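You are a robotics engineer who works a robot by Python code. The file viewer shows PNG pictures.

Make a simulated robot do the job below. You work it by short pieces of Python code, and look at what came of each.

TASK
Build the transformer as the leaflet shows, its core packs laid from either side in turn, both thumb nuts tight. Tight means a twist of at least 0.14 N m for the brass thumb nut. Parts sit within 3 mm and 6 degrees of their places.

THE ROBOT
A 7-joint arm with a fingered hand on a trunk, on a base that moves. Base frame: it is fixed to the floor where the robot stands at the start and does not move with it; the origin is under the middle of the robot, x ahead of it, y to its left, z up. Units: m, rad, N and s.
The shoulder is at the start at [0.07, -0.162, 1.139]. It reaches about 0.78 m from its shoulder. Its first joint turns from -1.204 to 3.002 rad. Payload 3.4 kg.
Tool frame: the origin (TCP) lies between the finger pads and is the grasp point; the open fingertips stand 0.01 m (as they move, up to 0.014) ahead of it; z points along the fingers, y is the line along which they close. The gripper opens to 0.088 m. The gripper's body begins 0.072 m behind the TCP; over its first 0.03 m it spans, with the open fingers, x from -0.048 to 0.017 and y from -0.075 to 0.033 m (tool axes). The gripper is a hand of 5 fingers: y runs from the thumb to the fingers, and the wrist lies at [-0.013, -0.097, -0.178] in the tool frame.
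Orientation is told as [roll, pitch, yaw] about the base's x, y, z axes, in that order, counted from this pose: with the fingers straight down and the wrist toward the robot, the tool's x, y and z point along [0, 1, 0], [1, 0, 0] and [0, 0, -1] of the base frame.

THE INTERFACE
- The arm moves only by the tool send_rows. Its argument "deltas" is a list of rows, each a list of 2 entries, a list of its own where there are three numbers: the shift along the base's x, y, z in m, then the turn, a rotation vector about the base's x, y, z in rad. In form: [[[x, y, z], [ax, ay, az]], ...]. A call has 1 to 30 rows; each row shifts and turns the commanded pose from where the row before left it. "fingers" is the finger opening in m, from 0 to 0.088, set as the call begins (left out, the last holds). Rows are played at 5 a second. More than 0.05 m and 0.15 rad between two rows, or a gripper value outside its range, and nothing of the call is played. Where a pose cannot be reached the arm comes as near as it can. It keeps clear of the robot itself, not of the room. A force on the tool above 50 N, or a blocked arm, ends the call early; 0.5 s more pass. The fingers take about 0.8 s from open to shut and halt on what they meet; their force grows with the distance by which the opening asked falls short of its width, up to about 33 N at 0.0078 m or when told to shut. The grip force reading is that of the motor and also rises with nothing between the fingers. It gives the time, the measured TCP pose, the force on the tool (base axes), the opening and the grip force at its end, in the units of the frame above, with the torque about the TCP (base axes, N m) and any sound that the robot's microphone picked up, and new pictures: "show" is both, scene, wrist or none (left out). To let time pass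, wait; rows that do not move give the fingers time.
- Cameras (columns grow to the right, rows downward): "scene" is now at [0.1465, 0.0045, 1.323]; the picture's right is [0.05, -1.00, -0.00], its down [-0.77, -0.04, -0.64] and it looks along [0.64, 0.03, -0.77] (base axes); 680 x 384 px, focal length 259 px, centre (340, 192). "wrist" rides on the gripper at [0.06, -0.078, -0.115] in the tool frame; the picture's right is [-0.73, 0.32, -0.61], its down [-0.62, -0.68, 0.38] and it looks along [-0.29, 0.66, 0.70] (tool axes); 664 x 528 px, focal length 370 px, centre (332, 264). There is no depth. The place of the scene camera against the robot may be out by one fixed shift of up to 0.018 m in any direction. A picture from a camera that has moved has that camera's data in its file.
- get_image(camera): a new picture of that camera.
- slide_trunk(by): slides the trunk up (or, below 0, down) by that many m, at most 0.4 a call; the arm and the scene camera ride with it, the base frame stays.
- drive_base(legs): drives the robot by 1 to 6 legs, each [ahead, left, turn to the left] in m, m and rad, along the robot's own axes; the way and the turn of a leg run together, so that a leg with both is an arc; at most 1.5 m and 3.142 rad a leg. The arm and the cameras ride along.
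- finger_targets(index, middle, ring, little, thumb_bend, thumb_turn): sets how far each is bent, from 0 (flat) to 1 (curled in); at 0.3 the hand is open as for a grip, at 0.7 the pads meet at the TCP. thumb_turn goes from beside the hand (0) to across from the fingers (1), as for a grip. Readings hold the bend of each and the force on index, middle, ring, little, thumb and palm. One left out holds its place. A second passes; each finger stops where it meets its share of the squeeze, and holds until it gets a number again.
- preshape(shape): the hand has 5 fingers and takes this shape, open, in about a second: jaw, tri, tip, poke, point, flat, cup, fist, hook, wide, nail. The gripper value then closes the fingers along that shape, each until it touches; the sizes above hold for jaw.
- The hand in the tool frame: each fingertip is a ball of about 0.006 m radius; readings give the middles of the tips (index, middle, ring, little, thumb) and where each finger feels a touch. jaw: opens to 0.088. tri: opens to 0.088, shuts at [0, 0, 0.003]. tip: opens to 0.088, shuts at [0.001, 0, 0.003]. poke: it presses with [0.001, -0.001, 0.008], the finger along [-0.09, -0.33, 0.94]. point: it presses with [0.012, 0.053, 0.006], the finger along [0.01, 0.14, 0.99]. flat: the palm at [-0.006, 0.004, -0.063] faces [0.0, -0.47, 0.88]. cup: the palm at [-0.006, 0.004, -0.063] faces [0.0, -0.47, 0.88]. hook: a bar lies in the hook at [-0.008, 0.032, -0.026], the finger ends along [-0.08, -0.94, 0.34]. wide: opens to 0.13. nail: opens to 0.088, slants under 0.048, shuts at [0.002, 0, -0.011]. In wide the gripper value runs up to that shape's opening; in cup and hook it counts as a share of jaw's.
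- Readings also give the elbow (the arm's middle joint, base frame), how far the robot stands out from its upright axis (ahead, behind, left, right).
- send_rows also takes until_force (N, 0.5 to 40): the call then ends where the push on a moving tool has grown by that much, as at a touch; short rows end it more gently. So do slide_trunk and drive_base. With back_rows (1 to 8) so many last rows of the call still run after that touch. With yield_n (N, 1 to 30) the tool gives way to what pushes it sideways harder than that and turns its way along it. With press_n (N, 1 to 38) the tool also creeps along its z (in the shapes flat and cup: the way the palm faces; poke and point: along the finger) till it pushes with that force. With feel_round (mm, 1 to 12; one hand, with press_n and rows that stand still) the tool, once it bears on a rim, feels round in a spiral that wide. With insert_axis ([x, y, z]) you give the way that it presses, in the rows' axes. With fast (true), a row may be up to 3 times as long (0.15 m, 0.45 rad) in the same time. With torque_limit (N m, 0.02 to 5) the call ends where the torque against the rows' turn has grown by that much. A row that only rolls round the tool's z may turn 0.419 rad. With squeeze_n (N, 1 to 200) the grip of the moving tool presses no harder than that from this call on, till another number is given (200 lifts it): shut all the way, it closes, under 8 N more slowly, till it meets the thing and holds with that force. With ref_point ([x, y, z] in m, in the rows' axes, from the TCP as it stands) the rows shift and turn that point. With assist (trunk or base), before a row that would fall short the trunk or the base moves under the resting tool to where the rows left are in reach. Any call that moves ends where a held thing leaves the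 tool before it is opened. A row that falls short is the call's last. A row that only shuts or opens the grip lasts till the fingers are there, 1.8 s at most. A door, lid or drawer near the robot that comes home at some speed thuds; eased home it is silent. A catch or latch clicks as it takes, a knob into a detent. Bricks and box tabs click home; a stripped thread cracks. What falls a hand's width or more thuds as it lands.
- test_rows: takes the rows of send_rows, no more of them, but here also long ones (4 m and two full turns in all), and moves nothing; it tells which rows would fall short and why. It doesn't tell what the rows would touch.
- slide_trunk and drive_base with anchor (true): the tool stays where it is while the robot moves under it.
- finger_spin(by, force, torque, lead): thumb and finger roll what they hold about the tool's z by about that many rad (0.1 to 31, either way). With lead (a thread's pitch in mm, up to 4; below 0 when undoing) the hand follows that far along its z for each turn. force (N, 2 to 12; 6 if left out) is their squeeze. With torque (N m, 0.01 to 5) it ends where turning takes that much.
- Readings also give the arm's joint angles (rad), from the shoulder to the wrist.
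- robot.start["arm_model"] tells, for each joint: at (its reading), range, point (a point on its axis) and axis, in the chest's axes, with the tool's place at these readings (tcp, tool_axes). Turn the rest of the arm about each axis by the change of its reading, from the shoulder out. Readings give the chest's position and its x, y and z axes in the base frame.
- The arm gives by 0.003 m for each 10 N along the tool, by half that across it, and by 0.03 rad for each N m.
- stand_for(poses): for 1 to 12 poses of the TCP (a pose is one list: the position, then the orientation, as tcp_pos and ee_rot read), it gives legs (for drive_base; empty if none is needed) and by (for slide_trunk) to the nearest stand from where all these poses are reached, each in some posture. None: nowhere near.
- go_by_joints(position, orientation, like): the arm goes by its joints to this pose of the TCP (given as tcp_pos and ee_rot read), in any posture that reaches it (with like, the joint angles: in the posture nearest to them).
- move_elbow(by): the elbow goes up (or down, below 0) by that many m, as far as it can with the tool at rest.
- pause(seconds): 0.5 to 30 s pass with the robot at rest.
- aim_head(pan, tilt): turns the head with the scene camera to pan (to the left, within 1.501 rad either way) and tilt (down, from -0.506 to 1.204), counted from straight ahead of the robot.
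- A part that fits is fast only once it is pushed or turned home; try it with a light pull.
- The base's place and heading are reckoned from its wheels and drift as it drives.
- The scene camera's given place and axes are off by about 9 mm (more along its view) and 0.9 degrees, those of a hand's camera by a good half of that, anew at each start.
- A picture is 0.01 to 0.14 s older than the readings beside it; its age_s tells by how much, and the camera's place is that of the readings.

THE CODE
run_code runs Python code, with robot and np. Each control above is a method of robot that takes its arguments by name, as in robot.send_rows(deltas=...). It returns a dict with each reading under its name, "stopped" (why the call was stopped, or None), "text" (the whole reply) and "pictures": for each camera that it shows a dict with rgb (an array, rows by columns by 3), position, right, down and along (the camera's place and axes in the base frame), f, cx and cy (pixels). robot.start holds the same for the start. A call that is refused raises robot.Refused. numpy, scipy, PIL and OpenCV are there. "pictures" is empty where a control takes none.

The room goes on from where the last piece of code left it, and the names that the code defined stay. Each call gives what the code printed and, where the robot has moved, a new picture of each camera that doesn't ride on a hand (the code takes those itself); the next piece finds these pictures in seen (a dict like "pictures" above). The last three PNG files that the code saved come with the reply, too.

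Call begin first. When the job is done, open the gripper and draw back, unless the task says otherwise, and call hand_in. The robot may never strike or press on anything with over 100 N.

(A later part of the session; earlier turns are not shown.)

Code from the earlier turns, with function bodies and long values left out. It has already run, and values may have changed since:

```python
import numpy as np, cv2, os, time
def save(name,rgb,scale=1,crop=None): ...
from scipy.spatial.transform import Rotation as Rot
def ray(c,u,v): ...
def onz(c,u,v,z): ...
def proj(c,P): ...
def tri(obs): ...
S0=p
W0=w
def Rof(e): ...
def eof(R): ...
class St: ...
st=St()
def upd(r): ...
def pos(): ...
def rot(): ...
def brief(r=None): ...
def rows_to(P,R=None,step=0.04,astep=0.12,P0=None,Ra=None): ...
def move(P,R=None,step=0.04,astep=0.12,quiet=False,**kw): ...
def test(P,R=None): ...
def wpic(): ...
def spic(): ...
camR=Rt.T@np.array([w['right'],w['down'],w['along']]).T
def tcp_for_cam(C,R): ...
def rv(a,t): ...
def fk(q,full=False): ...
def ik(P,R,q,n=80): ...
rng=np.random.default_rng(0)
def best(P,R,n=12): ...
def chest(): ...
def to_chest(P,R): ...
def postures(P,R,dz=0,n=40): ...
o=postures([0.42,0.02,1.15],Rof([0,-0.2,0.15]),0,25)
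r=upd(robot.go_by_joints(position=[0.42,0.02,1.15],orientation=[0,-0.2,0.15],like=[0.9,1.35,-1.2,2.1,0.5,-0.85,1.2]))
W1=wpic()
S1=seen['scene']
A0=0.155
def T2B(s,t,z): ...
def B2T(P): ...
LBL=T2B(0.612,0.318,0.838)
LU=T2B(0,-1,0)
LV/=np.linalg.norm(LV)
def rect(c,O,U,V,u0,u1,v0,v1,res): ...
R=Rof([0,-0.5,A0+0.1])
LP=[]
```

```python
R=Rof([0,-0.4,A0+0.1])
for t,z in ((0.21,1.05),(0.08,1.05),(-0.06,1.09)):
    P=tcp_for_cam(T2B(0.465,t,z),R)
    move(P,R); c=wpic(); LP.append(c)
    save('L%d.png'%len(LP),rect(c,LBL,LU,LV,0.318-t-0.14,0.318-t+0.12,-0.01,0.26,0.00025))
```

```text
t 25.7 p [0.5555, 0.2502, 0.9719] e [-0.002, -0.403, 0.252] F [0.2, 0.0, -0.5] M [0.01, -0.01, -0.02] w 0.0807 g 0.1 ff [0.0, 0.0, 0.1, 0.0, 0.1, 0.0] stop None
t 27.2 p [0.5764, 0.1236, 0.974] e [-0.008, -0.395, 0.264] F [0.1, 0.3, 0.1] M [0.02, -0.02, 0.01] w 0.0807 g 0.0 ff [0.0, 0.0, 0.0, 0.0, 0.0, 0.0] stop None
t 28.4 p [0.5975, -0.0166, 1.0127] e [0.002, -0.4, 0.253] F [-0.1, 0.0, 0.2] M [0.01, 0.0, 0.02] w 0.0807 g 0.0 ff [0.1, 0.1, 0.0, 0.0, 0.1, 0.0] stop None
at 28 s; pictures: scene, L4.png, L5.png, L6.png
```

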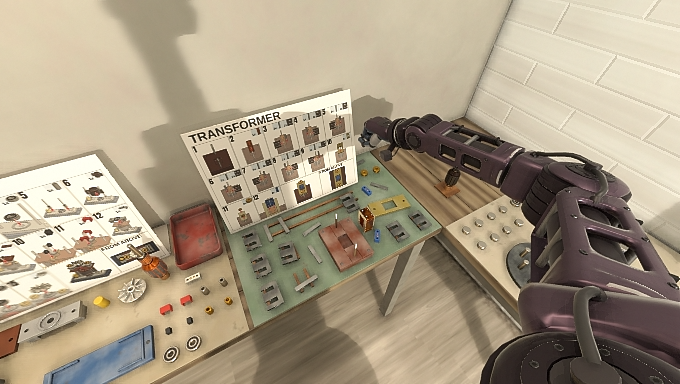

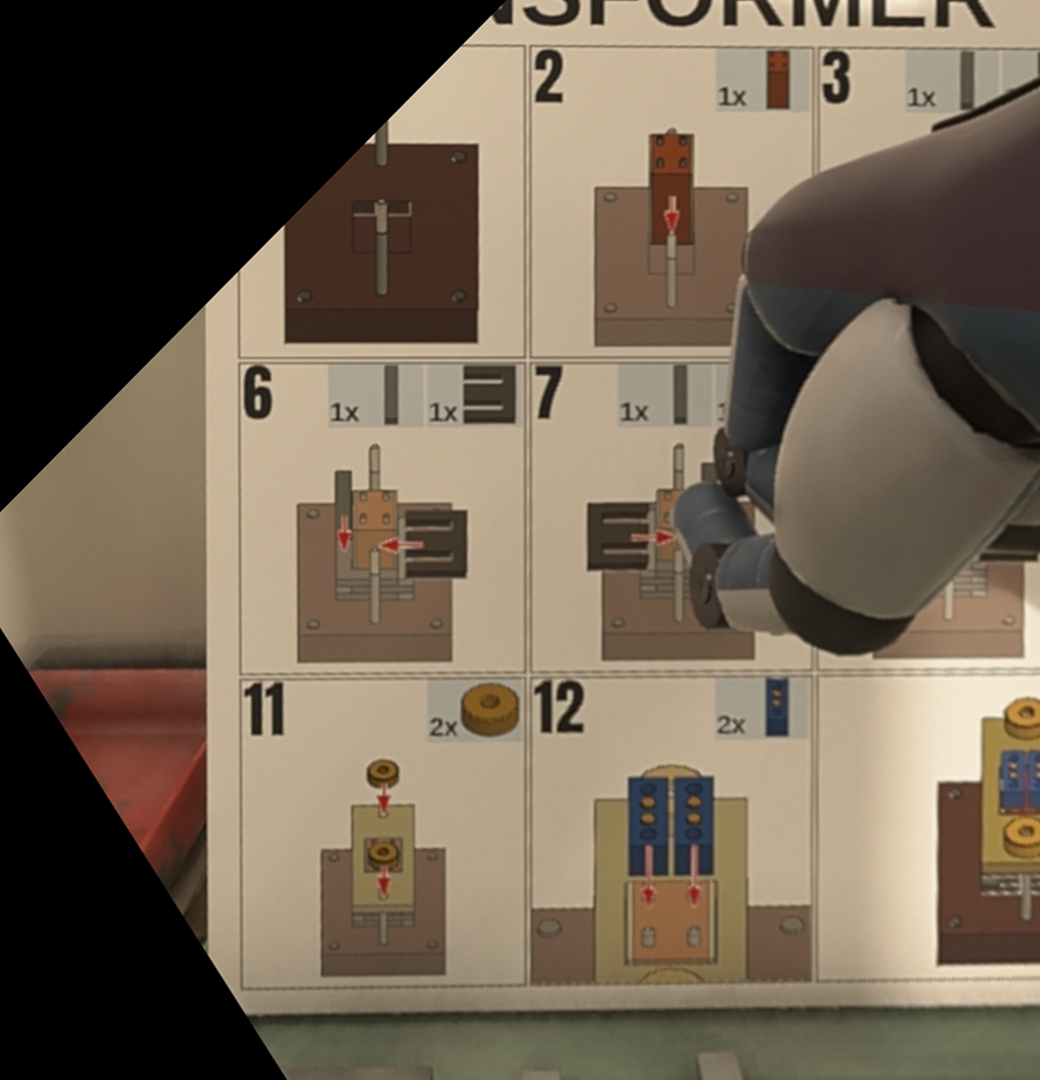

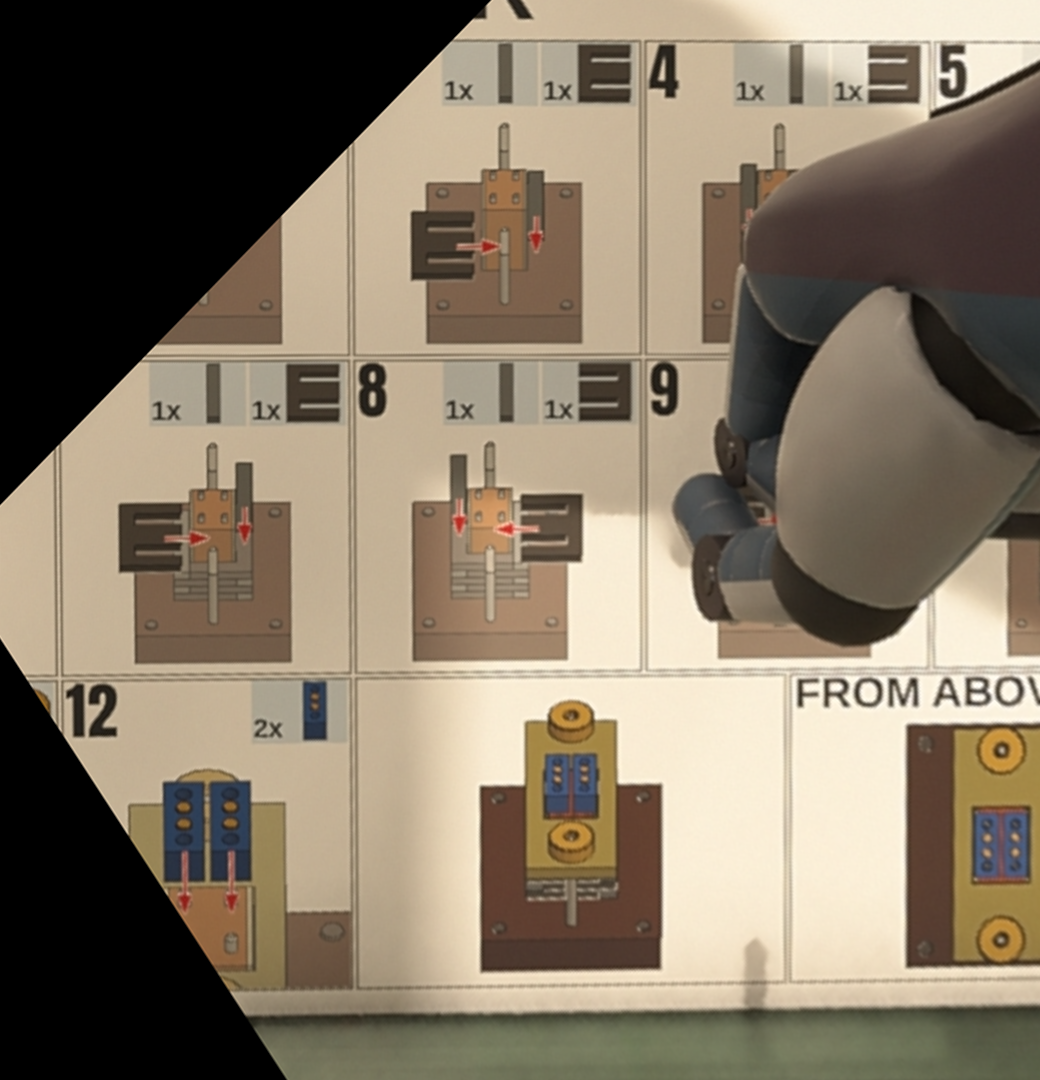

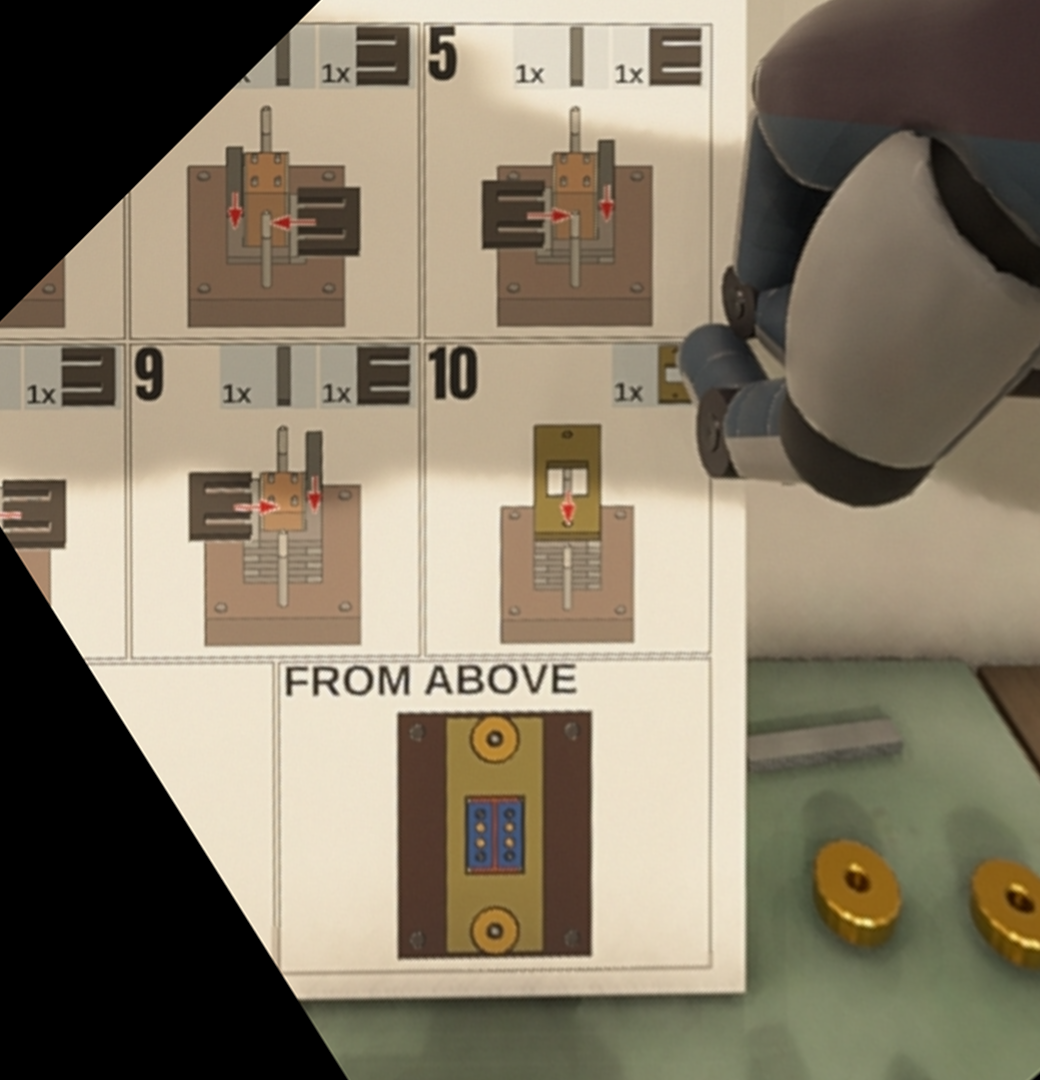

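```python
ZT=0.84
def ortho(c,s0,s1,t0,t1,z,res=0.0004,grid=None):
    im=rect(c,T2B(0,0,z),T2B(0,-1,0),T2B(1,0,0),-t1,-t0,s0,s1,res).copy()
    if grid:
        for s in np.arange(np.ceil(s0/grid)*grid,s1,grid):
            y=int(round((s1-s)/res)); cv2.line(im,(0,y),(8,y),(255,0,0),1); cv2.putText(im,'%d'%round(s*1000),(10,y+4),0,0.4,(255,0,0),1)
        for t in np.arange(np.ceil(t0/grid)*grid,t1,grid):
            x=int(round((t1-t)/res)); cv2.line(im,(x,0),(x,8),(255,0,0),1); cv2.putText(im,'%d'%round(t*1000),(x-12,20),0,0.4,(255,0,0),1)
    return im
PICS=[]
def snap():
    c=wpic(); c['tp']=pos().copy(); c['tR']=rot().copy(); c['i']=len(PICS); PICS.append(c); return c
def look_pose(T,R,dist,uv=(200,260)):
    d=R@camR@np.array([(uv[0]-332)/369.5,(uv[1]-264)/369.5,1]); d/=np.linalg.norm(d)
    return tcp_for_cam(np.array(T)-d*dist,R)
R=Rof([0,0.15,A0])
move(T2B(0.53,-0.1,1.02),R)
for s,t in ((0.62,-0.14),(0.45,-0.14),(0.45,0.0)):
    P=look_pose(T2B(s,t,ZT),R,0.29); print(B2T(P))
    move(P,R); c=snap(); save('w%d.png'%c['i'],c['rgb'],1.5)
```

```text
t 29.9 p [0.5379, -0.0163, 1.0202] e [0.005, 0.151, 0.158] F [-0.1, 0.2, 0.3] M [0.0, 0.01, 0.01] w 0.0807 g 0.0 ff [0.0, 0.1, 0.0, 0.0, 0.1, 0.1] stop None
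[ 0.5694 -0.1929  0.981 ]
t 31.0 p [0.5947, -0.1026, 0.9813] e [0.005, 0.153, 0.149] F [0.1, -0.1, 0.5] M [0.05, 0.01, 0.03] w 0.0807 g 0.0 ff [0.0, 0.0, 0.0, 0.1, 0.0, 0.0] stop None
[ 0.3994 -0.1929  0.981 ]
t 32.9 p [0.4227, -0.1285, 0.9803] e [-0.005, 0.145, 0.157] F [-0.6, 1.6, 0.0] M [-0.06, -0.01, -0.01] w 0.0807 g 0.0 ff [0.0, 0.1, 0.1, 0.0, 0.0, 0.0] stop None
[ 0.3994 -0.0529  0.981 ]
t 34.9 p [0.4039, 0.0097, 0.9818] e [-0.004, 0.154, 0.159] F [0.6, 0.0, 0.8] M [0.01, -0.02, -0.01] w 0.0807 g 0.1 ff [0.1, 0.0, 0.0, 0.1, 0.1, 0.0] stop None
at 35 s; pictures: scene, w0.png, w1.png, w2.png
```

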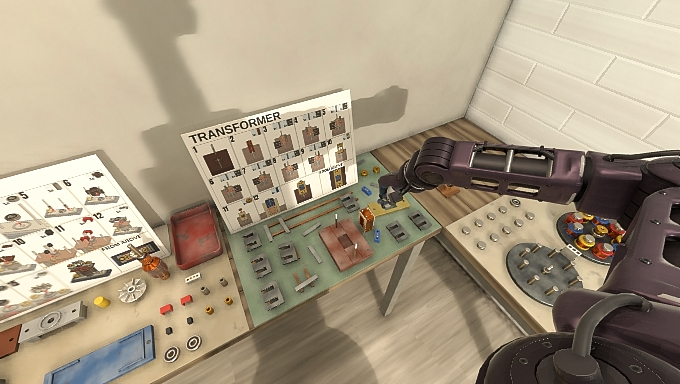

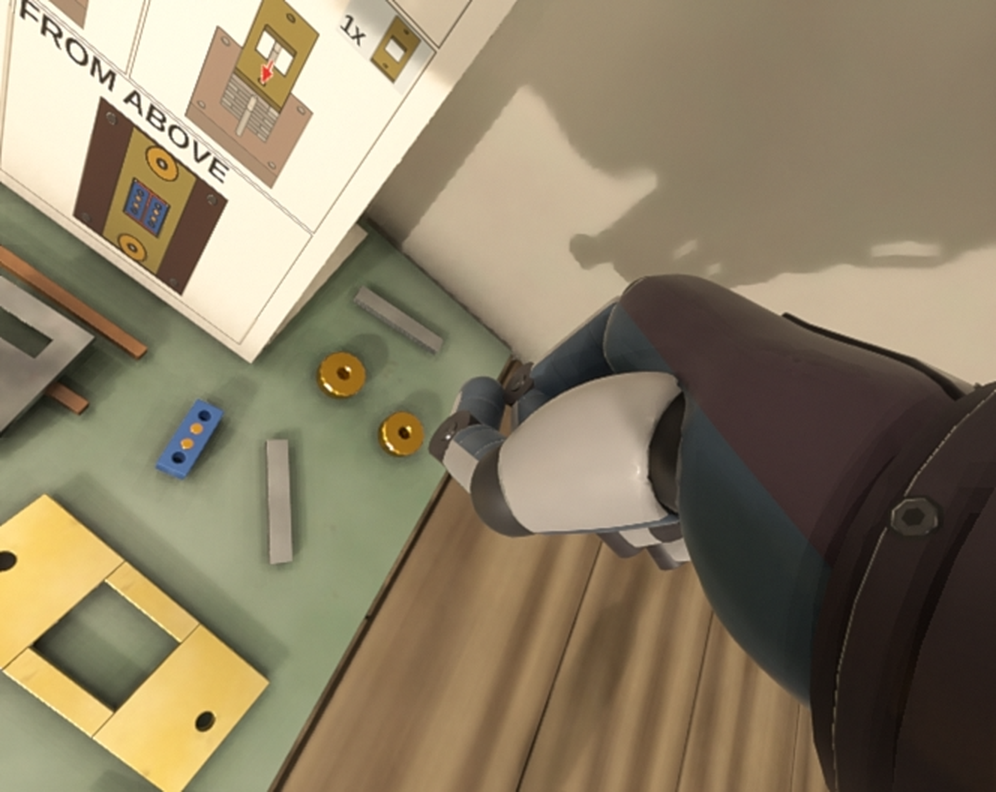

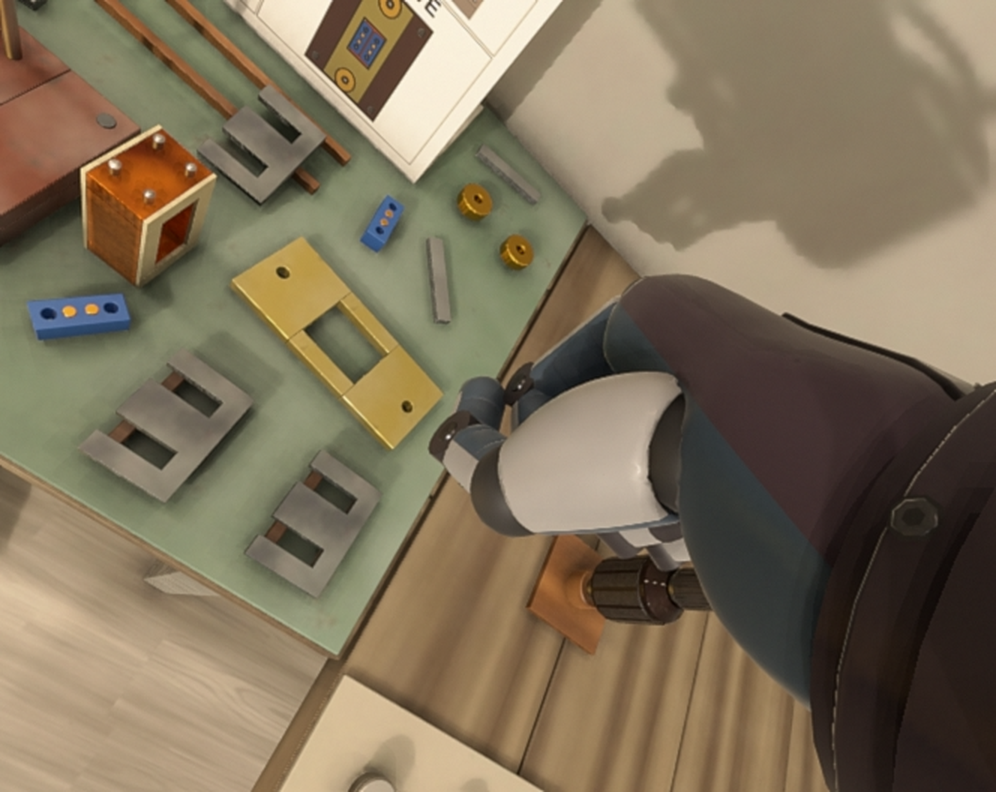

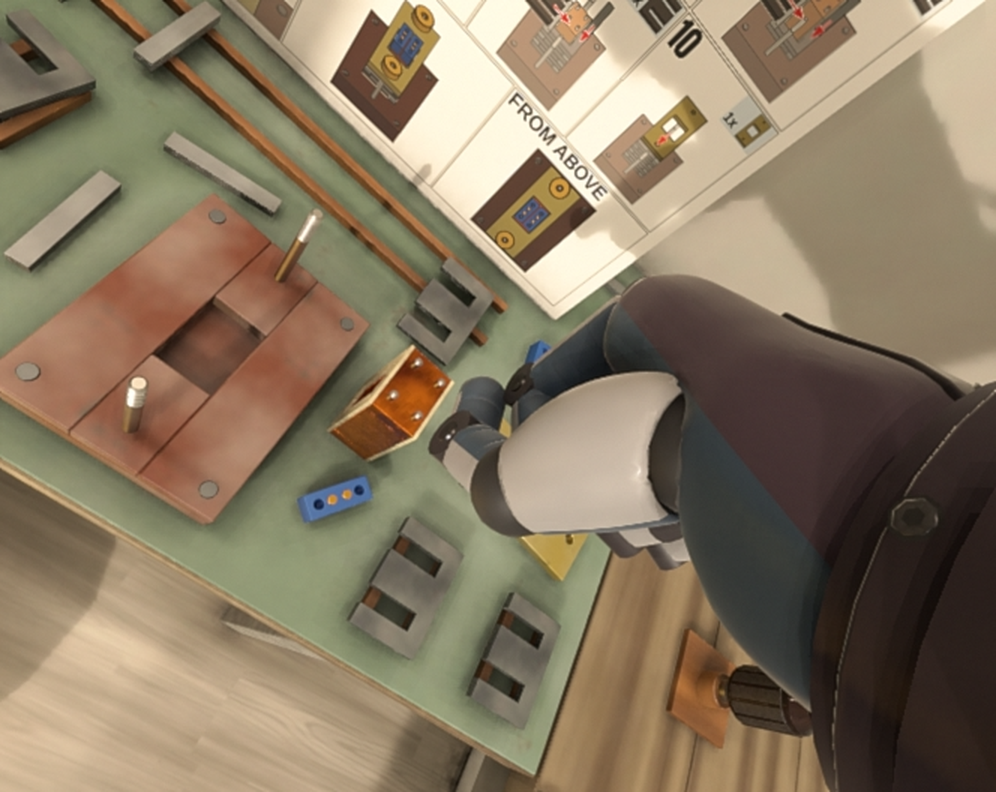

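```python
for s,t,yaw in ((0.45,0.13,0.1),(0.42,0.25,0.4),(0.53,0.25,0.2),(0.53,0.10,0.0),(0.53,-0.02,0)):
    R=Rof([0,0.1,A0+yaw])
    P=look_pose(T2B(s,t,ZT),R,0.29); print(B2T(P))
    move(P,R); c=snap()
    if c['i'] in (3,4,5): save('w%d.png'%c['i'],c['rgb'],1.5)
print(st.r['joint angles'])
```

```text
[0.398  0.0716 0.9783]
t 36.2 p [0.3802, 0.1315, 0.9767] e [0.0, 0.099, 0.249] F [-0.2, 0.3, 0.2] M [0.04, 0.0, -0.01] w 0.0807 g 0.1 ff [0.0, 0.0, 0.1, 0.0, 0.1, 0.0] stop None
[0.3876 0.1788 0.9783]
t 37.4 p [0.3556, 0.2364, 0.9799] e [-0.001, 0.098, 0.558] F [-0.3, 0.4, 0.0] M [0.01, 0.01, -0.02] w 0.0807 g 0.0 ff [0.0, 0.0, 0.0, 0.0, 0.0, 0.0] stop None
[0.4841 0.1867 0.9783]
t 38.6 p [0.4509, 0.2588, 0.9775] e [0.001, 0.098, 0.354] F [0.0, 0.3, -0.4] M [0.02, -0.02, -0.02] w 0.0807 g 0.2 ff [0.0, 0.0, 0.0, 0.0, 0.0, 0.0] stop None
[0.4724 0.0471 0.9783]
t 39.8 p [0.459, 0.1193, 0.9796] e [0.001, 0.105, 0.152] F [0.9, -0.3, -0.6] M [0.0, -0.01, -0.01] w 0.0807 g 0.2 ff [0.1, 0.0, 0.0, 0.0, 0.0, 0.1] stop None
[ 0.4724 -0.0729  0.9783]
t 40.8 p [0.4791, 0.0005, 0.9776] e [-0.001, 0.098, 0.162] F [0.2, -1.0, 1.1] M [0.0, -0.03, 0.0] w 0.0807 g 0.0 ff [0.0, 0.0, 0.1, 0.0, 0.1, 0.0] stop None
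[1.011, 1.293, -1.278, 1.71, 1.112, -0.855, 0.525]
at 41 s; pictures: scene, w3.png, w4.png, w5.png
```

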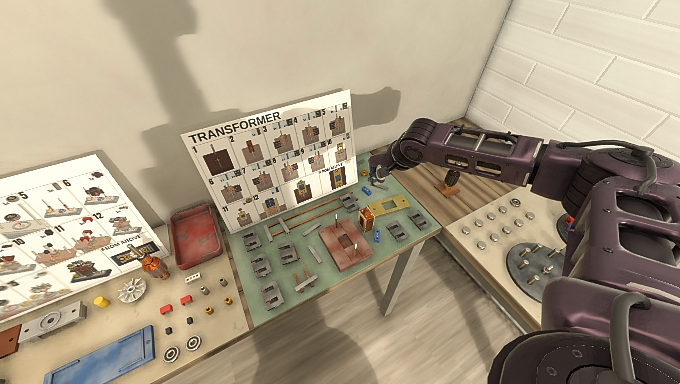

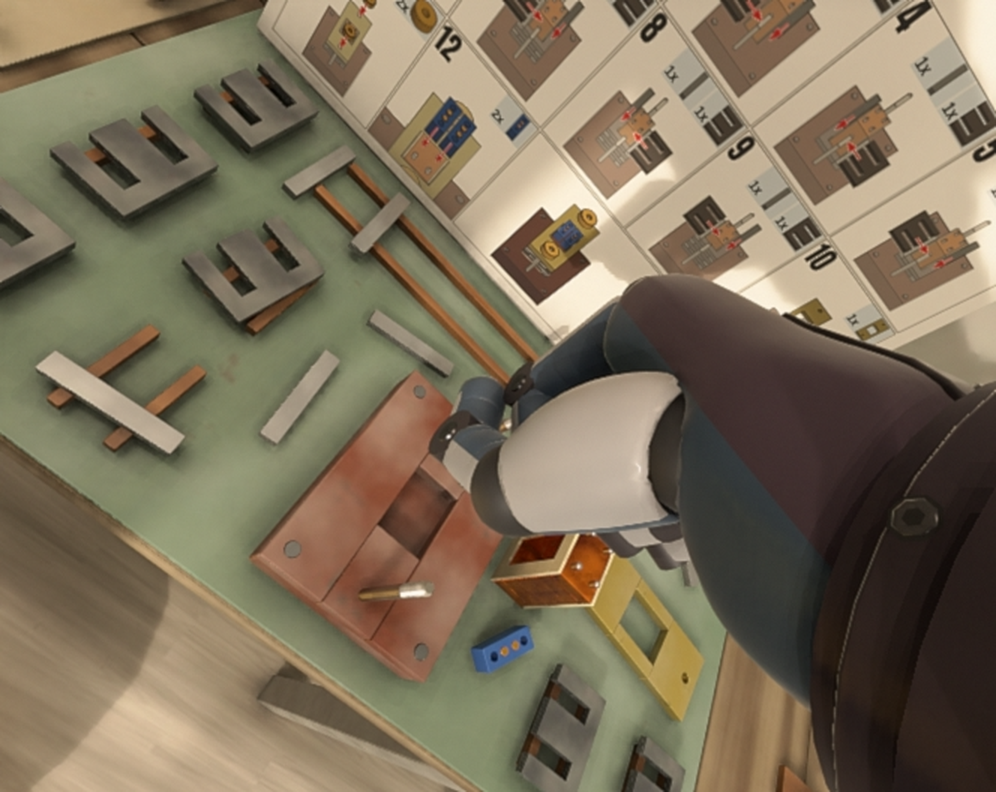

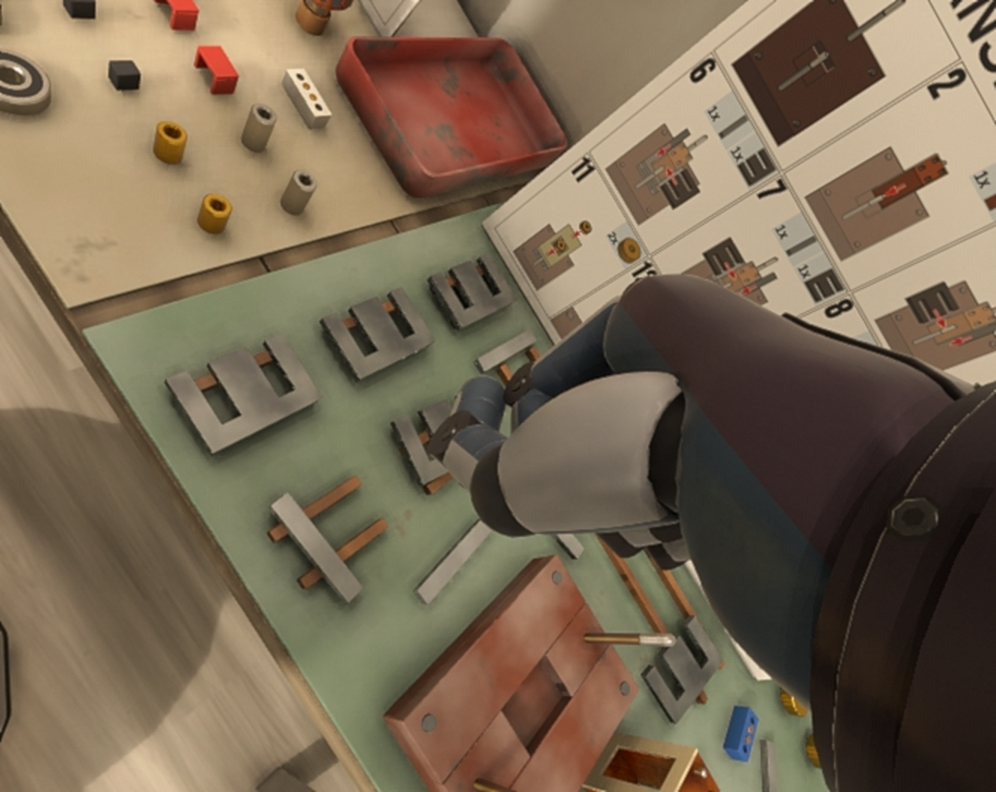

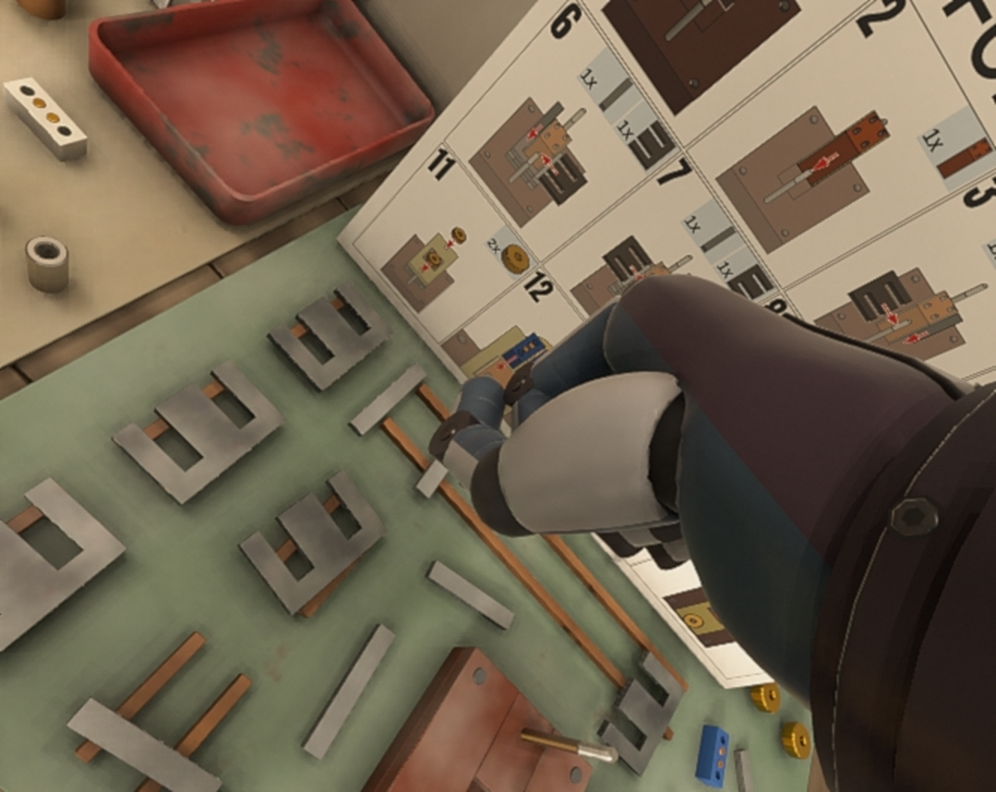

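```python
def still(n=2,**kw):
    return upd(robot.send_rows(deltas=[[[0,0,0],[0,0,0]]]*n,**kw))
for s,t,yaw,pit,d in ((0.45,0.03,-0.5,0.0,0.29),(0.45,0.05,0.5,0.0,0.29),(0.45,0.05,1.0,0.0,0.29),(0.45,0.05,1.5,0.0,0.29),(0.47,0.0,1.5,0.3,0.27),(0.47,0.0,0.8,-0.3,0.36)):
    R=Rof([0,pit,A0+yaw])
    P=look_pose(T2B(s,t,ZT),R,d); P[2]=max(P[2],0.965); print(B2T(P))
    move(P,R); still(); c=snap(); print(st.r['joint angles'],st.r['elbow'])
    if c['i'] in (8,11,12): save('w%d.png'%c['i'],c['rgb'],1.5)
for c in PICS:
    Rc=np.array([c['right'],c['down'],c['along']]).T
    print(c['i'],c['tR'].T@(c['position']-c['tp']),Rot.from_matrix(c['tR'].T@Rc@camR.T).as_rotvec(),c['age_s'])
```

```text
[0.3622 0.0177 0.9718]
t 42.5 p [0.3543, 0.0749, 0.9721] e [0.008, -0.003, -0.351] F [-1.0, 0.7, 0.1] M [0.04, 0.01, -0.01] w 0.0807 g 0.0 ff [0.0, 0.0, 0.0, 0.1, 0.1, 0.1] stop None
[1.093, 1.321, -1.625, 2.41, 0.44, -1.415, 1.784] [0.1658, -0.1367, 1.2276]
[ 0.413  -0.0305  0.9718]
t 45.4 p [0.4122, 0.0334, 0.9717] e [-0.006, -0.004, 0.652] F [-0.2, -0.4, 0.4] M [0.02, 0.02, 0.0] w 0.0807 g 0.0 ff [0.0, 0.0, 0.1, 0.1, 0.1, 0.1] stop None
[1.192, 1.466, -1.618, 1.923, 1.377, -0.541, -0.01] [0.1283, -0.1509, 1.2512]
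[ 0.4561 -0.0384  0.9718]
t 47.3 p [0.4568, 0.0329, 0.9727] e [0.004, -0.002, 1.16] F [-0.5, -0.2, -0.3] M [0.0, 0.0, -0.01] w 0.0807 g 0.0 ff [0.1, 0.0, 0.0, 0.0, 0.0, 0.1] stop None
[1.203, 1.25, -1.532, 1.478, 2.075, -0.85, -1.08] [0.1882, -0.1265, 1.2344]
[ 0.4977 -0.0247  0.9718]
t 49.6 p [0.4952, 0.0522, 0.9721] e [-0.002, 0.005, 1.657] F [-0.6, 0.1, 0.7] M [0.01, -0.02, 0.0] w 0.0807 g 0.1 ff [0.1, 0.1, 0.0, 0.1, 0.0, 0.0] stop None
[1.232, 0.929, -1.464, 0.974, 2.157, -1.307, -1.642] [0.2591, -0.0596, 1.2196]
[ 0.5215 -0.0279  0.9676]
t 51.8 p [0.52, 0.0516, 0.9671] e [-0.005, 0.296, 1.655] F [0.1, 0.1, 1.3] M [0.0, -0.02, 0.01] w 0.0807 g 0.1 ff [0.0, 0.0, 0.0, 0.1, 0.0, 0.0] stop None
[1.332, 0.827, -1.574, 0.981, 1.89, -1.267, -1.45] [0.2883, -0.0341, 1.2296]
[ 0.3959 -0.1499  0.9915]
t 54.5 p [0.4129, -0.0865, 0.9908] e [0.002, -0.299, 0.953] F [0.3, 0.0, -0.6] M [-0.01, 0.0, -0.01] w 0.0807 g 0.0 ff [0.1, 0.0, 0.0, 0.0, 0.0, 0.0] stop None
[0.82, 1.513, -1.333, 1.304, 2.817, -0.883, -1.747] [0.114, -0.1587, 1.2569]
0 [ 0.0604 -0.0786 -0.1141] [ 0.0016  0.0012 -0.0012] 0.052
1 [ 0.0586 -0.0777 -0.1163] [ 0.002   0.0003 -0.0034] 0.054
2 [ 0.0604 -0.0787 -0.1154] [0.0007 0.0008 0.0001] 0.042
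3 [ 0.06   -0.0788 -0.1157] [-0.0011  0.0012 -0.0007] 0.045
4 [ 0.0595 -0.0772 -0.1144] [ 0.0007  0.0003 -0.0005] 0.032
5 [ 0.058  -0.0778 -0.1155] [ 0.0009  0.0019 -0.0008] 0.035
6 [ 0.0603 -0.0786 -0.1142] [-0.0014  0.0019 -0.0017] 0.038
7 [ 0.0609 -0.0783 -0.1143] [-0.001   0.0013 -0.0051] 0.024
8 [ 0.0598 -0.078  -0.1153] [-0.0028  0.0024 -0.0008] 0.036
9 [ 0.0596 -0.0767 -0.1153] [-0.0016  0.0004 -0.0016] 0.037
10 [ 0.0593 -0.0782 -0.1156] [ 0.0008  0.0008 -0.0007] 0.042
11 [ 0.0588 -0.079  -0.1139] [-0.0009  0.0002 -0.0028] 0.049
12 [ 0.0593 -0.078  -0.1141] [-0.0003  0.0008 -0.0002] 0.053
13 [ 0.06   -0.0789 -0.1155] [ 0.001   0.0009 -0.0008] 0.045
at 56 s; pictures: scene, w8.png, w11.png, w12.png
```

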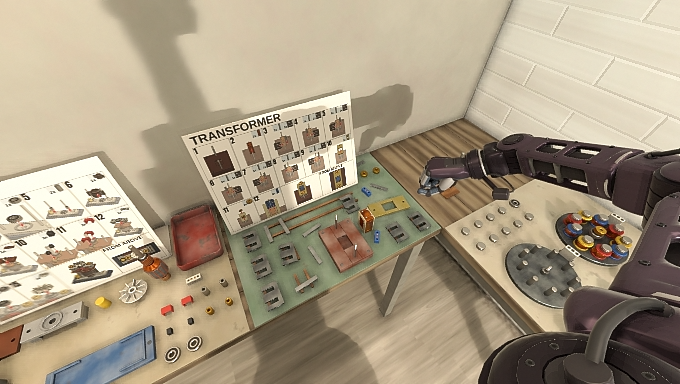

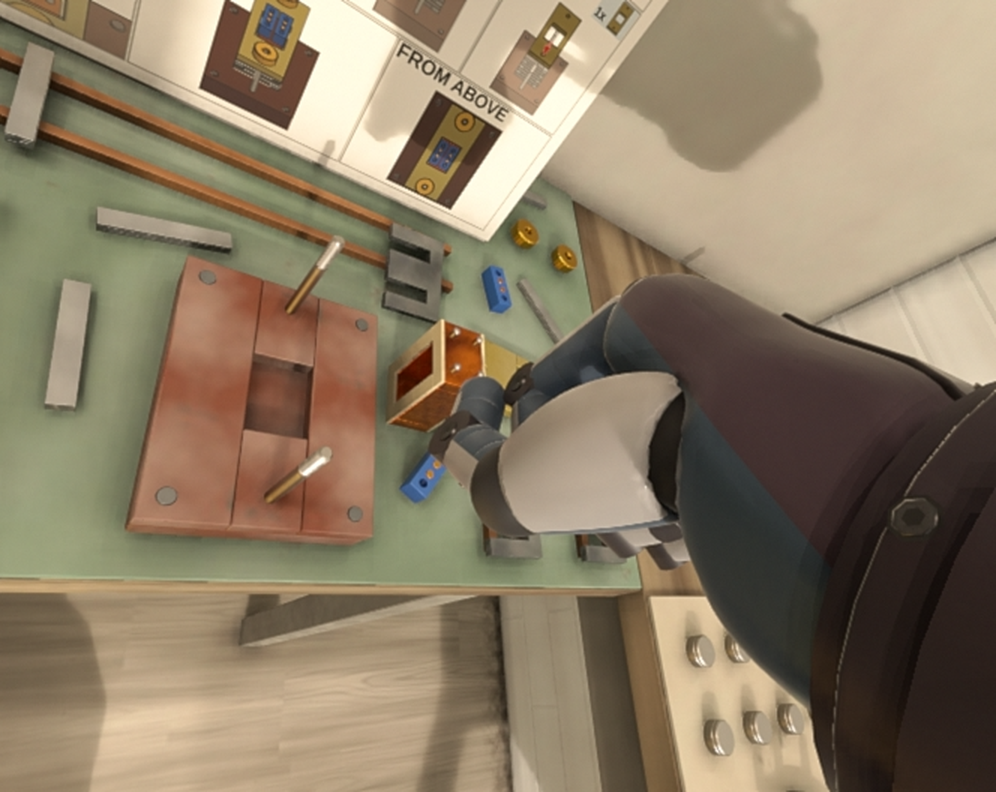

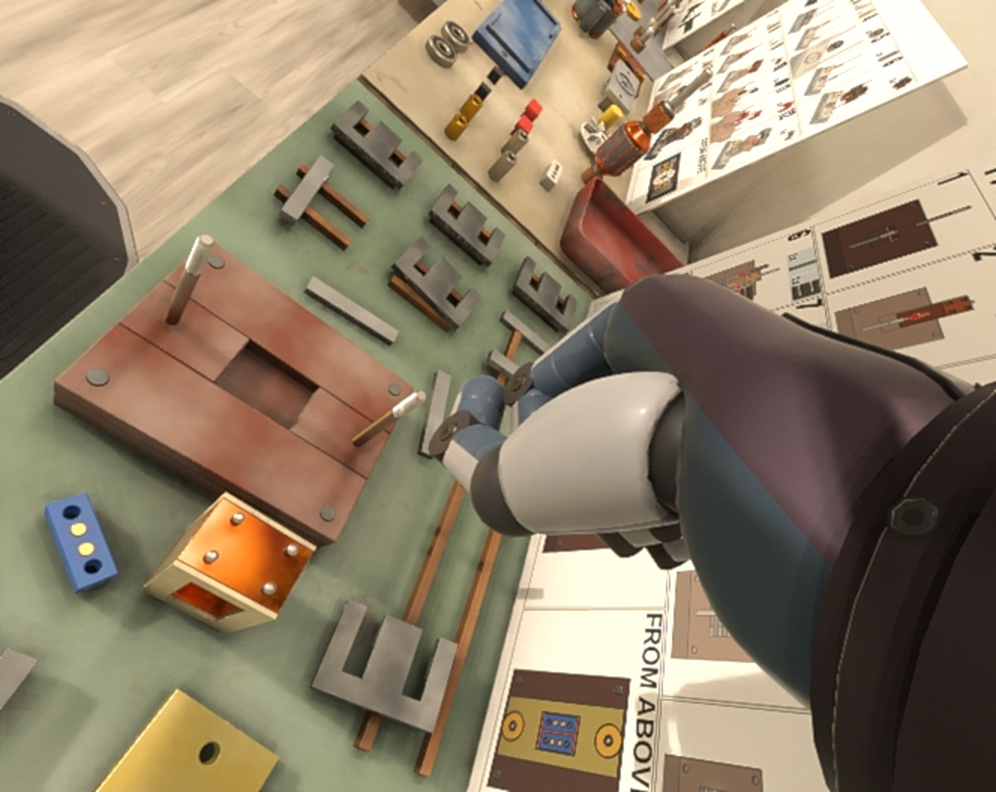

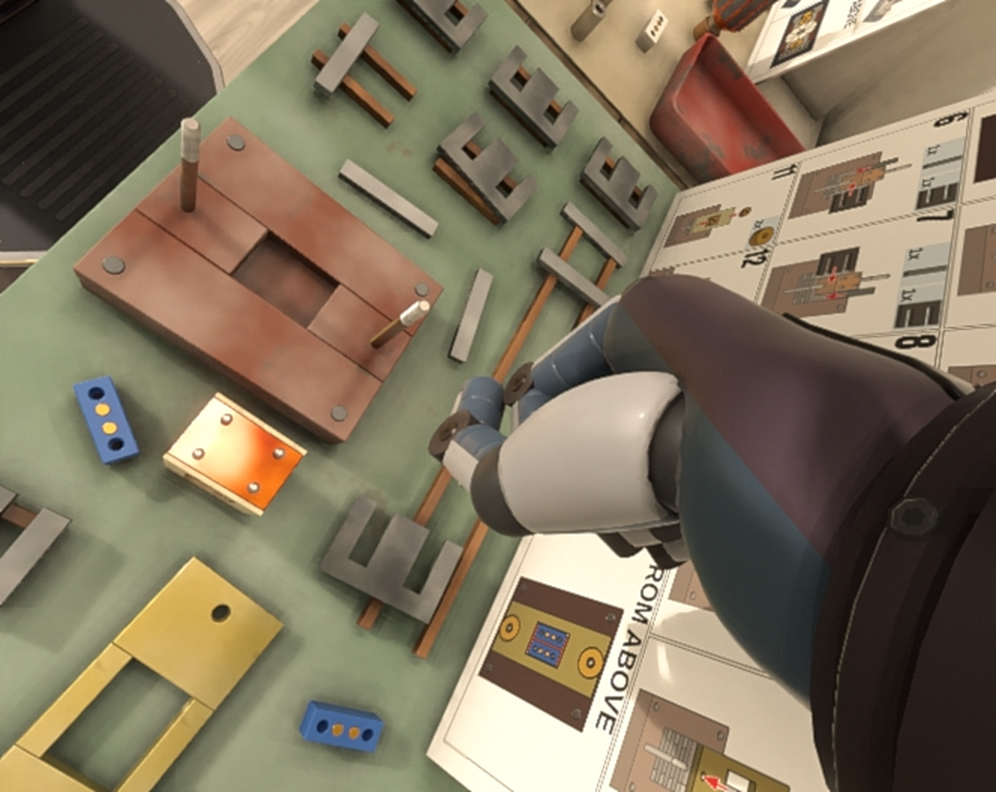

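```python
from scipy.optimize import least_squares
from scipy.sparse import lil_matrix
def Rc_(c): return np.array([c['right'],c['down'],c['along']]).T
hm=np.full((528,664),255,np.uint8)
cv2.fillPoly(hm,[np.array([[275,290],[305,238],[400,180],[450,172],[560,210],[664,240],[664,528],[530,528],[470,430],[440,390],[330,370]])],0)
sift=cv2.SIFT_create(contrastThreshold=0.02)
ALL=PICS+LP
for c in ALL:
    g=cv2.resize(cv2.cvtColor(c['rgb'],cv2.COLOR_RGB2GRAY),None,fx=2,fy=2,interpolation=cv2.INTER_CUBIC)
    k,d=sift.detectAndCompute(g,cv2.resize(hm,None,fx=2,fy=2))
    c['kp']=(np.array([a.pt for a in k])+0.25)/2-0.5; c['ds']=d
bf=cv2.BFMatcher()
def rays(c,uv):
    d=np.c_[(uv[:,0]-c['cx'])/c['f'],(uv[:,1]-c['cy'])/c['f'],np.ones(len(uv))]@Rc_(c).T
    return d/np.linalg.norm(d,axis=1)[:,None]
pairs=[]
for i in range(len(ALL)):
  for j in range(i+1,len(ALL)):
    a,b=ALL[i],ALL[j]
    m=[x[0] for x in bf.knnMatch(a['ds'],b['ds'],k=2) if x[0].distance<0.7*x[1].distance]
    if not m: continue
    ia=np.array([x.queryIdx for x in m]);ib=np.array([x.trainIdx for x in m])
    da=rays(a,a['kp'][ia]);db=rays(b,b['kp'][ib]);B=b['position']-a['position']
    n=np.cross(da,db);nn=np.linalg.norm(n,axis=1)
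    ta=(np.cross(B,db)*n).sum(1)/nn**2;tb=(np.cross(B,da)*n).sum(1)/nn**2
    gap=np.abs(n@B)/nn
    ok=(gap<0.008)&(ta>0.1)&(ta<0.55)&(tb>0.1)&(tb<0.55)&(nn>0.1)
    for x,y in zip(ia[ok],ib[ok]): pairs.append((i,x,j,y))
print(len(pairs))
import collections
print(collections.Counter([(a,c) for a,b,c,d in pairs]).most_common(60))
```

```text
13918
[((3, 9), 561), ((15, 18), 435), ((14, 19), 408), ((16, 17), 398), ((9, 10), 343), ((14, 18), 325), ((6, 9), 320), ((15, 17), 315), ((15, 16), 310), ((17, 18), 288), ((2, 8), 280), ((14, 15), 272), ((3, 6), 265), ((2, 7), 250), ((9, 13), 244), ((4, 5), 243), ((3, 10), 227), ((4, 10), 219), ((5, 17), 209), ((7, 19), 206), ((16, 18), 198), ((7, 8), 197), ((10, 12), 182), ((11, 12), 182), ((6, 15), 174), ((15, 19), 165), ((18, 19), 165), ((10, 11), 164), ((6, 18), 161), ((7, 14), 148), ((9, 18), 139), ((6, 7), 130), ((10, 13), 128), ((3, 18), 119), ((6, 14), 119), ((3, 15), 118), ((5, 10), 114), ((3, 13), 108), ((7, 18), 107), ((2, 19), 106), ((6, 19), 101), ((2, 9), 99), ((2, 15), 93), ((5, 16), 91), ((2, 6), 90), ((6, 16), 90), ((8, 17), 90), ((9, 14), 90), ((2, 14), 88), ((9, 19), 87), ((3, 16), 86), ((7, 11), 86), ((3, 4), 84), ((4, 9), 81), ((8, 18), 81), ((9, 15), 81), ((2, 18), 80), ((7, 9), 80), ((14, 16), 77), ((4, 17), 75)]
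at 56 s; pictures: none, as the robot has not moved
```

```python
PA=np.array(pairs); N=len(ALL)
# limit per-pair count
sel=[]
for (i,j),n in collections.Counter([(a,c) for a,b,c,d in pairs]).items():
    idx=np.where((PA[:,0]==i)&(PA[:,2]==j))[0]; rng.shuffle(idx); sel+=list(idx[:60])
PB=PA[sel]
UA=np.array([ALL[i]['kp'][x] for i,x,j,y in PB]);UB=np.array([ALL[j]['kp'][y] for i,x,j,y in PB])
CP=np.array([c['position'] for c in ALL]);CR=np.array([Rc_(c) for c in ALL])
def unpack(x):
    dp,dr,df,k1=x[:3],x[3:6],x[6],x[7]; e=x[8:].reshape(N,6)
    C=CP+CR@dp+e[:,:3]; R=Rot.from_rotvec(e[:,3:]).as_matrix()@CR@Rot.from_rotvec(dr).as_matrix()
    return C,R,369.5*(1+df),k1,e
def resid(x,prior=True):
    C,R,f,k1,e=unpack(x)
    def dd(U,I):
        n=(U-[332,264])/f; n=n*(1+k1*(n**2).sum(1))[:,None]
        d=np.einsum('nij,nj->ni',R[I],np.c_[n,np.ones(len(n))]); return d/np.linalg.norm(d,axis=1)[:,None]
    da=dd(UA,PB[:,0]);db=dd(UB,PB[:,2]);B=C[PB[:,2]]-C[PB[:,0]];B/=np.linalg.norm(B,axis=1)[:,None]
    na=np.cross(B,da);nb=np.cross(B,db)
    r=(na*db).sum(1)/np.sqrt((na**2).sum(1)+(nb**2).sum(1))*370/0.3
    if not prior: return r
    r=np.sign(r)*np.sqrt(np.log1p(r**2))*0.7
    return np.r_[r,x[:3]/0.006,x[3:6]/0.01,x[6]/0.01,x[7]/0.05,(e[:,:3]/0.0006).ravel(),(e[:,3:]/0.0015).ravel()]
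x=np.zeros(8+6*N)
s=least_squares(lambda x:np.r_[resid(x,False)/10,resid(x)[len(PB):]],x,loss='soft_l1',x_scale=0.001,max_nfev=30)
s=least_squares(resid,s.x,x_scale=0.001,max_nfev=40)
print(s.x[:8]); e=s.x[8:].reshape(N,6); print(e.std(0)); print(np.median(np.abs(resid(s.x,False)))*0.3)
print(np.sqrt(np.diag(np.linalg.inv(s.jac.T@s.jac)))[:8])
for c,ei in zip(PICS,e): print(ei, c['tp']+c['tR']@np.array([0.0597,-0.0782,-0.115])-c['position'])
XBA=s.x
```

```text
[ 0.0045 -0.     -0.0105 -0.0069  0.0129  0.0039  0.0035 -0.0008]
[0.0004 0.0005 0.0005 0.0008 0.0009 0.001 ]
0.12352820565804586
[0.0004 0.0004 0.0006 0.0008 0.0008 0.0009 0.0012 0.0006]
[ 0.0004  0.0005  0.0014 -0.0004 -0.0012  0.0003] [ 0.0007 -0.0006  0.0009]
[-0.0003  0.0003 -0.0004  0.0011  0.0015 -0.0004] [-0.0009  0.0009 -0.0012]
[ 0.0004 -0.0006 -0.0004  0.0006 -0.0004 -0.0012] [ 0.0006 -0.0006 -0.0005]
[ 0.0009  0.0001  0.0001 -0.0001 -0.0013  0.0005] [ 0.0006 -0.0001 -0.0007]
[0.0004 0.     0.0003 0.001  0.0001 0.0001] [-0.0009 -0.0003  0.0007]
[-0.0003  0.0009  0.     -0.0008 -0.0001  0.0006] [-0.001   0.0014 -0.0004]
[ 0.0001 -0.0006 -0.0003 -0.0006 -0.0011  0.0002] [ 0.0005 -0.0006  0.0007]
[-0.0001 -0.0012  0.0004 -0.0007  0.0004 -0.0024] [ 0.0003 -0.0012  0.0006]
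[-0.0005  0.0004 -0.0004 -0.0003 -0.0001  0.001 ] [-0.0002 -0.0001 -0.0003]
[-0.0004 -0.      0.0002 -0.0008  0.0017 -0.0007] [-0.0012 -0.0008 -0.0003]
[-0.0006 -0.0004  0.0001 -0.0004 -0.0003  0.0003] [-0.0004  0.0002 -0.0006]
[-0.0001  0.0003  0.0005  0.0004 -0.0004  0.0012] [-0.001   0.0007  0.0011]
[-0.0003  0.      0.0002  0.001   0.0001  0.0011] [-0.0004  0.      0.0009]
[ 0.      0.0005 -0.0001  0.0005 -0.0004  0.0019] [ 0.0007  0.0005 -0.0003]
at 56 s; pictures: none, as the robot has not moved
```

```python
camP0=np.mean([c['tR'].T@(c['position']-c['tp']) for c in PICS],0)
camR0=Rot.from_matrix([c['tR'].T@Rc_(c) for c in PICS]).mean().as_matrix()
print(camP0,camR0)
def avgpose(c):
    if 'tp' not in c: return c['position'],Rc_(c)
    R=Rot.from_matrix([c['tR']@camR0,Rc_(c)]).mean().as_matrix()
    return (c['position']+c['tp']+c['tR']@camP0)/2,R
CP=np.array([avgpose(c)[0] for c in ALL]);CR=np.array([avgpose(c)[1] for c in ALL])
def res2(x):
    r=resid(x); return np.r_[r,x[6]/1e-4,x[7]/1e-4]
x=XBA.copy();x[6:8]=0
s=least_squares(res2,x,x_scale=0.001,max_nfev=40)
print(s.x[:8]); e=s.x[8:].reshape(N,6); print(e[:14].std(0)); print(np.median(np.abs(resid(s.x,False)))*0.3)
DP=s.x[:3].copy();DR=Rot.from_rotvec(s.x[3:6]).as_matrix()
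C_,R_,_,_,_=unpack(s.x)
def setcam(c,C,R):
    c['position']=C;c['right']=R[:,0];c['down']=R[:,1];c['along']=R[:,2]
for c,C,R in zip(ALL,C_,R_):
    c['raw']=(c['position'],Rc_(c)); setcam(c,C,R)
camP=camP0+camR0@DP; camR=camR0@DR; print(camP,camR)
def snap():
    c=wpic(); c['tp']=pos().copy(); c['tR']=rot().copy(); c['i']=len(PICS); c['r']={k:v for k,v in st.r.items() if k not in('pictures','text')}
    C,R=avgpose(c); c['raw']=(c['position'],Rc_(c)); setcam(c,C+R@DP,R@DR)
    c['tR']=Rc_(c)@camR.T; c['tp']=c['position']-c['tR']@camP
    PICS.append(c); return c
def T15(*o):
    P,r=tri([(PICS[i],(u+.5)/1.5-.5,(v+.5)/1.5-.5) for i,u,v in o]); print(B2T(P)*1000,r); return B2T(P)
print('screws')
sNL=T15((2,27,371),(3,292,549),(4,429,722),(8,166,495),(12,236,143))
sNR=T15((2,208,489),(3,421,652),(8,355,514),(11,97,377),(12,113,265))
sFL=T15((2,217,216),(3,419,391),(4,556,577),(8,207,276),(11,394,389),(12,422,290))
sFR=T15((2,347,324),(1,106,121),(4,624,689),(8,362,324),(11,328,512),(12,339,413))
print('post tops')
T15((2,138,383),(8,327,452),(11,205,240),(12,190,122))
T15((2,317,212),(8,339,240),(11,421,396),(12,424,305))
print('leaflet br'); T15((0,251,362),(1,415,182),(2,555,319),(8,486,241),(12,428,752))
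print('mat corner');T15((1,339,655),(2,535,773),(8,638,586))
print('plate hole');T15((0,205,721),(1,406,407),(3,685,678));T15((1,283,272),(11,209,752),(12,220,613))
```

```text
[ 0.0596 -0.0782 -0.115 ] [[-0.7261 -0.6234 -0.29  ]
 [ 0.3228 -0.6815  0.6568]
 [-0.6071  0.3833  0.6961]]
[ 0.0047  0.0001 -0.0097 -0.0069  0.0122  0.004   0.      0.    ]
[0.0003 0.0004 0.0004 0.0005 0.0008 0.0008]
0.12442635859085079
[ 0.059  -0.0832 -0.1245] [[-0.725  -0.6185 -0.3031]
 [ 0.3121 -0.6873  0.6559]
 [-0.614   0.381   0.6913]]
screws
[386.9795  78.8707 848.4832] [[0.3, 0.2], [0.3, -0.1], [-0.3, 0.3], [0.0, 0.1], [0.4, -0.1]]
[386.4567  -1.2031 848.593 ] [[0.0, 0.4], [0.0, -0.1], [0.0, -0.2], [-0.3, 0.1], [0.5, -0.3]]
[495.1402  78.6922 848.3117] [[-0.1, 0.0], [0.1, 0.0], [0.2, -0.1], [-0.2, 0.4], [0.0, 0.4], [0.1, -0.3]]
[494.4166  -1.5465 848.7366] [[-0.1, -0.1], [-0.2, -0.3], [0.4, -0.4], [-0.0, 0.4], [-0.5, 0.6], [-0.0, -0.2]]
post tops
[390.553   38.5716 911.113 ] [[0.2, 0.4], [-0.0, 0.0], [-0.1, -0.7], [0.6, 0.7]]
[490.9131  38.557  910.6361] [[-0.1, 0.7], [-0.1, -0.6], [-0.3, -0.3], [0.3, 0.2]]
leaflet br
[ 625.9418 -116.3211  827.7268] [[0.2, -0.3], [-0.5, 0.0], [-0.3, -0.2], [0.2, -0.2], [-0.5, 0.8]]
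mat corner
[ 359.1647 -241.2573  819.6613] [[0.8, -0.6], [-0.8, -0.8], [0.6, 0.7]]
plate hole
[ 484.7071 -197.0807  832.1066] [[-0.1, -0.0], [0.3, -0.2], [-0.1, 0.2]]
[501.2906 -98.7387 833.4006] [[-0.1, -0.1], [-0.3, 0.6], [0.1, -0.3]]
at 56 s; pictures: none, as the robot has not moved
```

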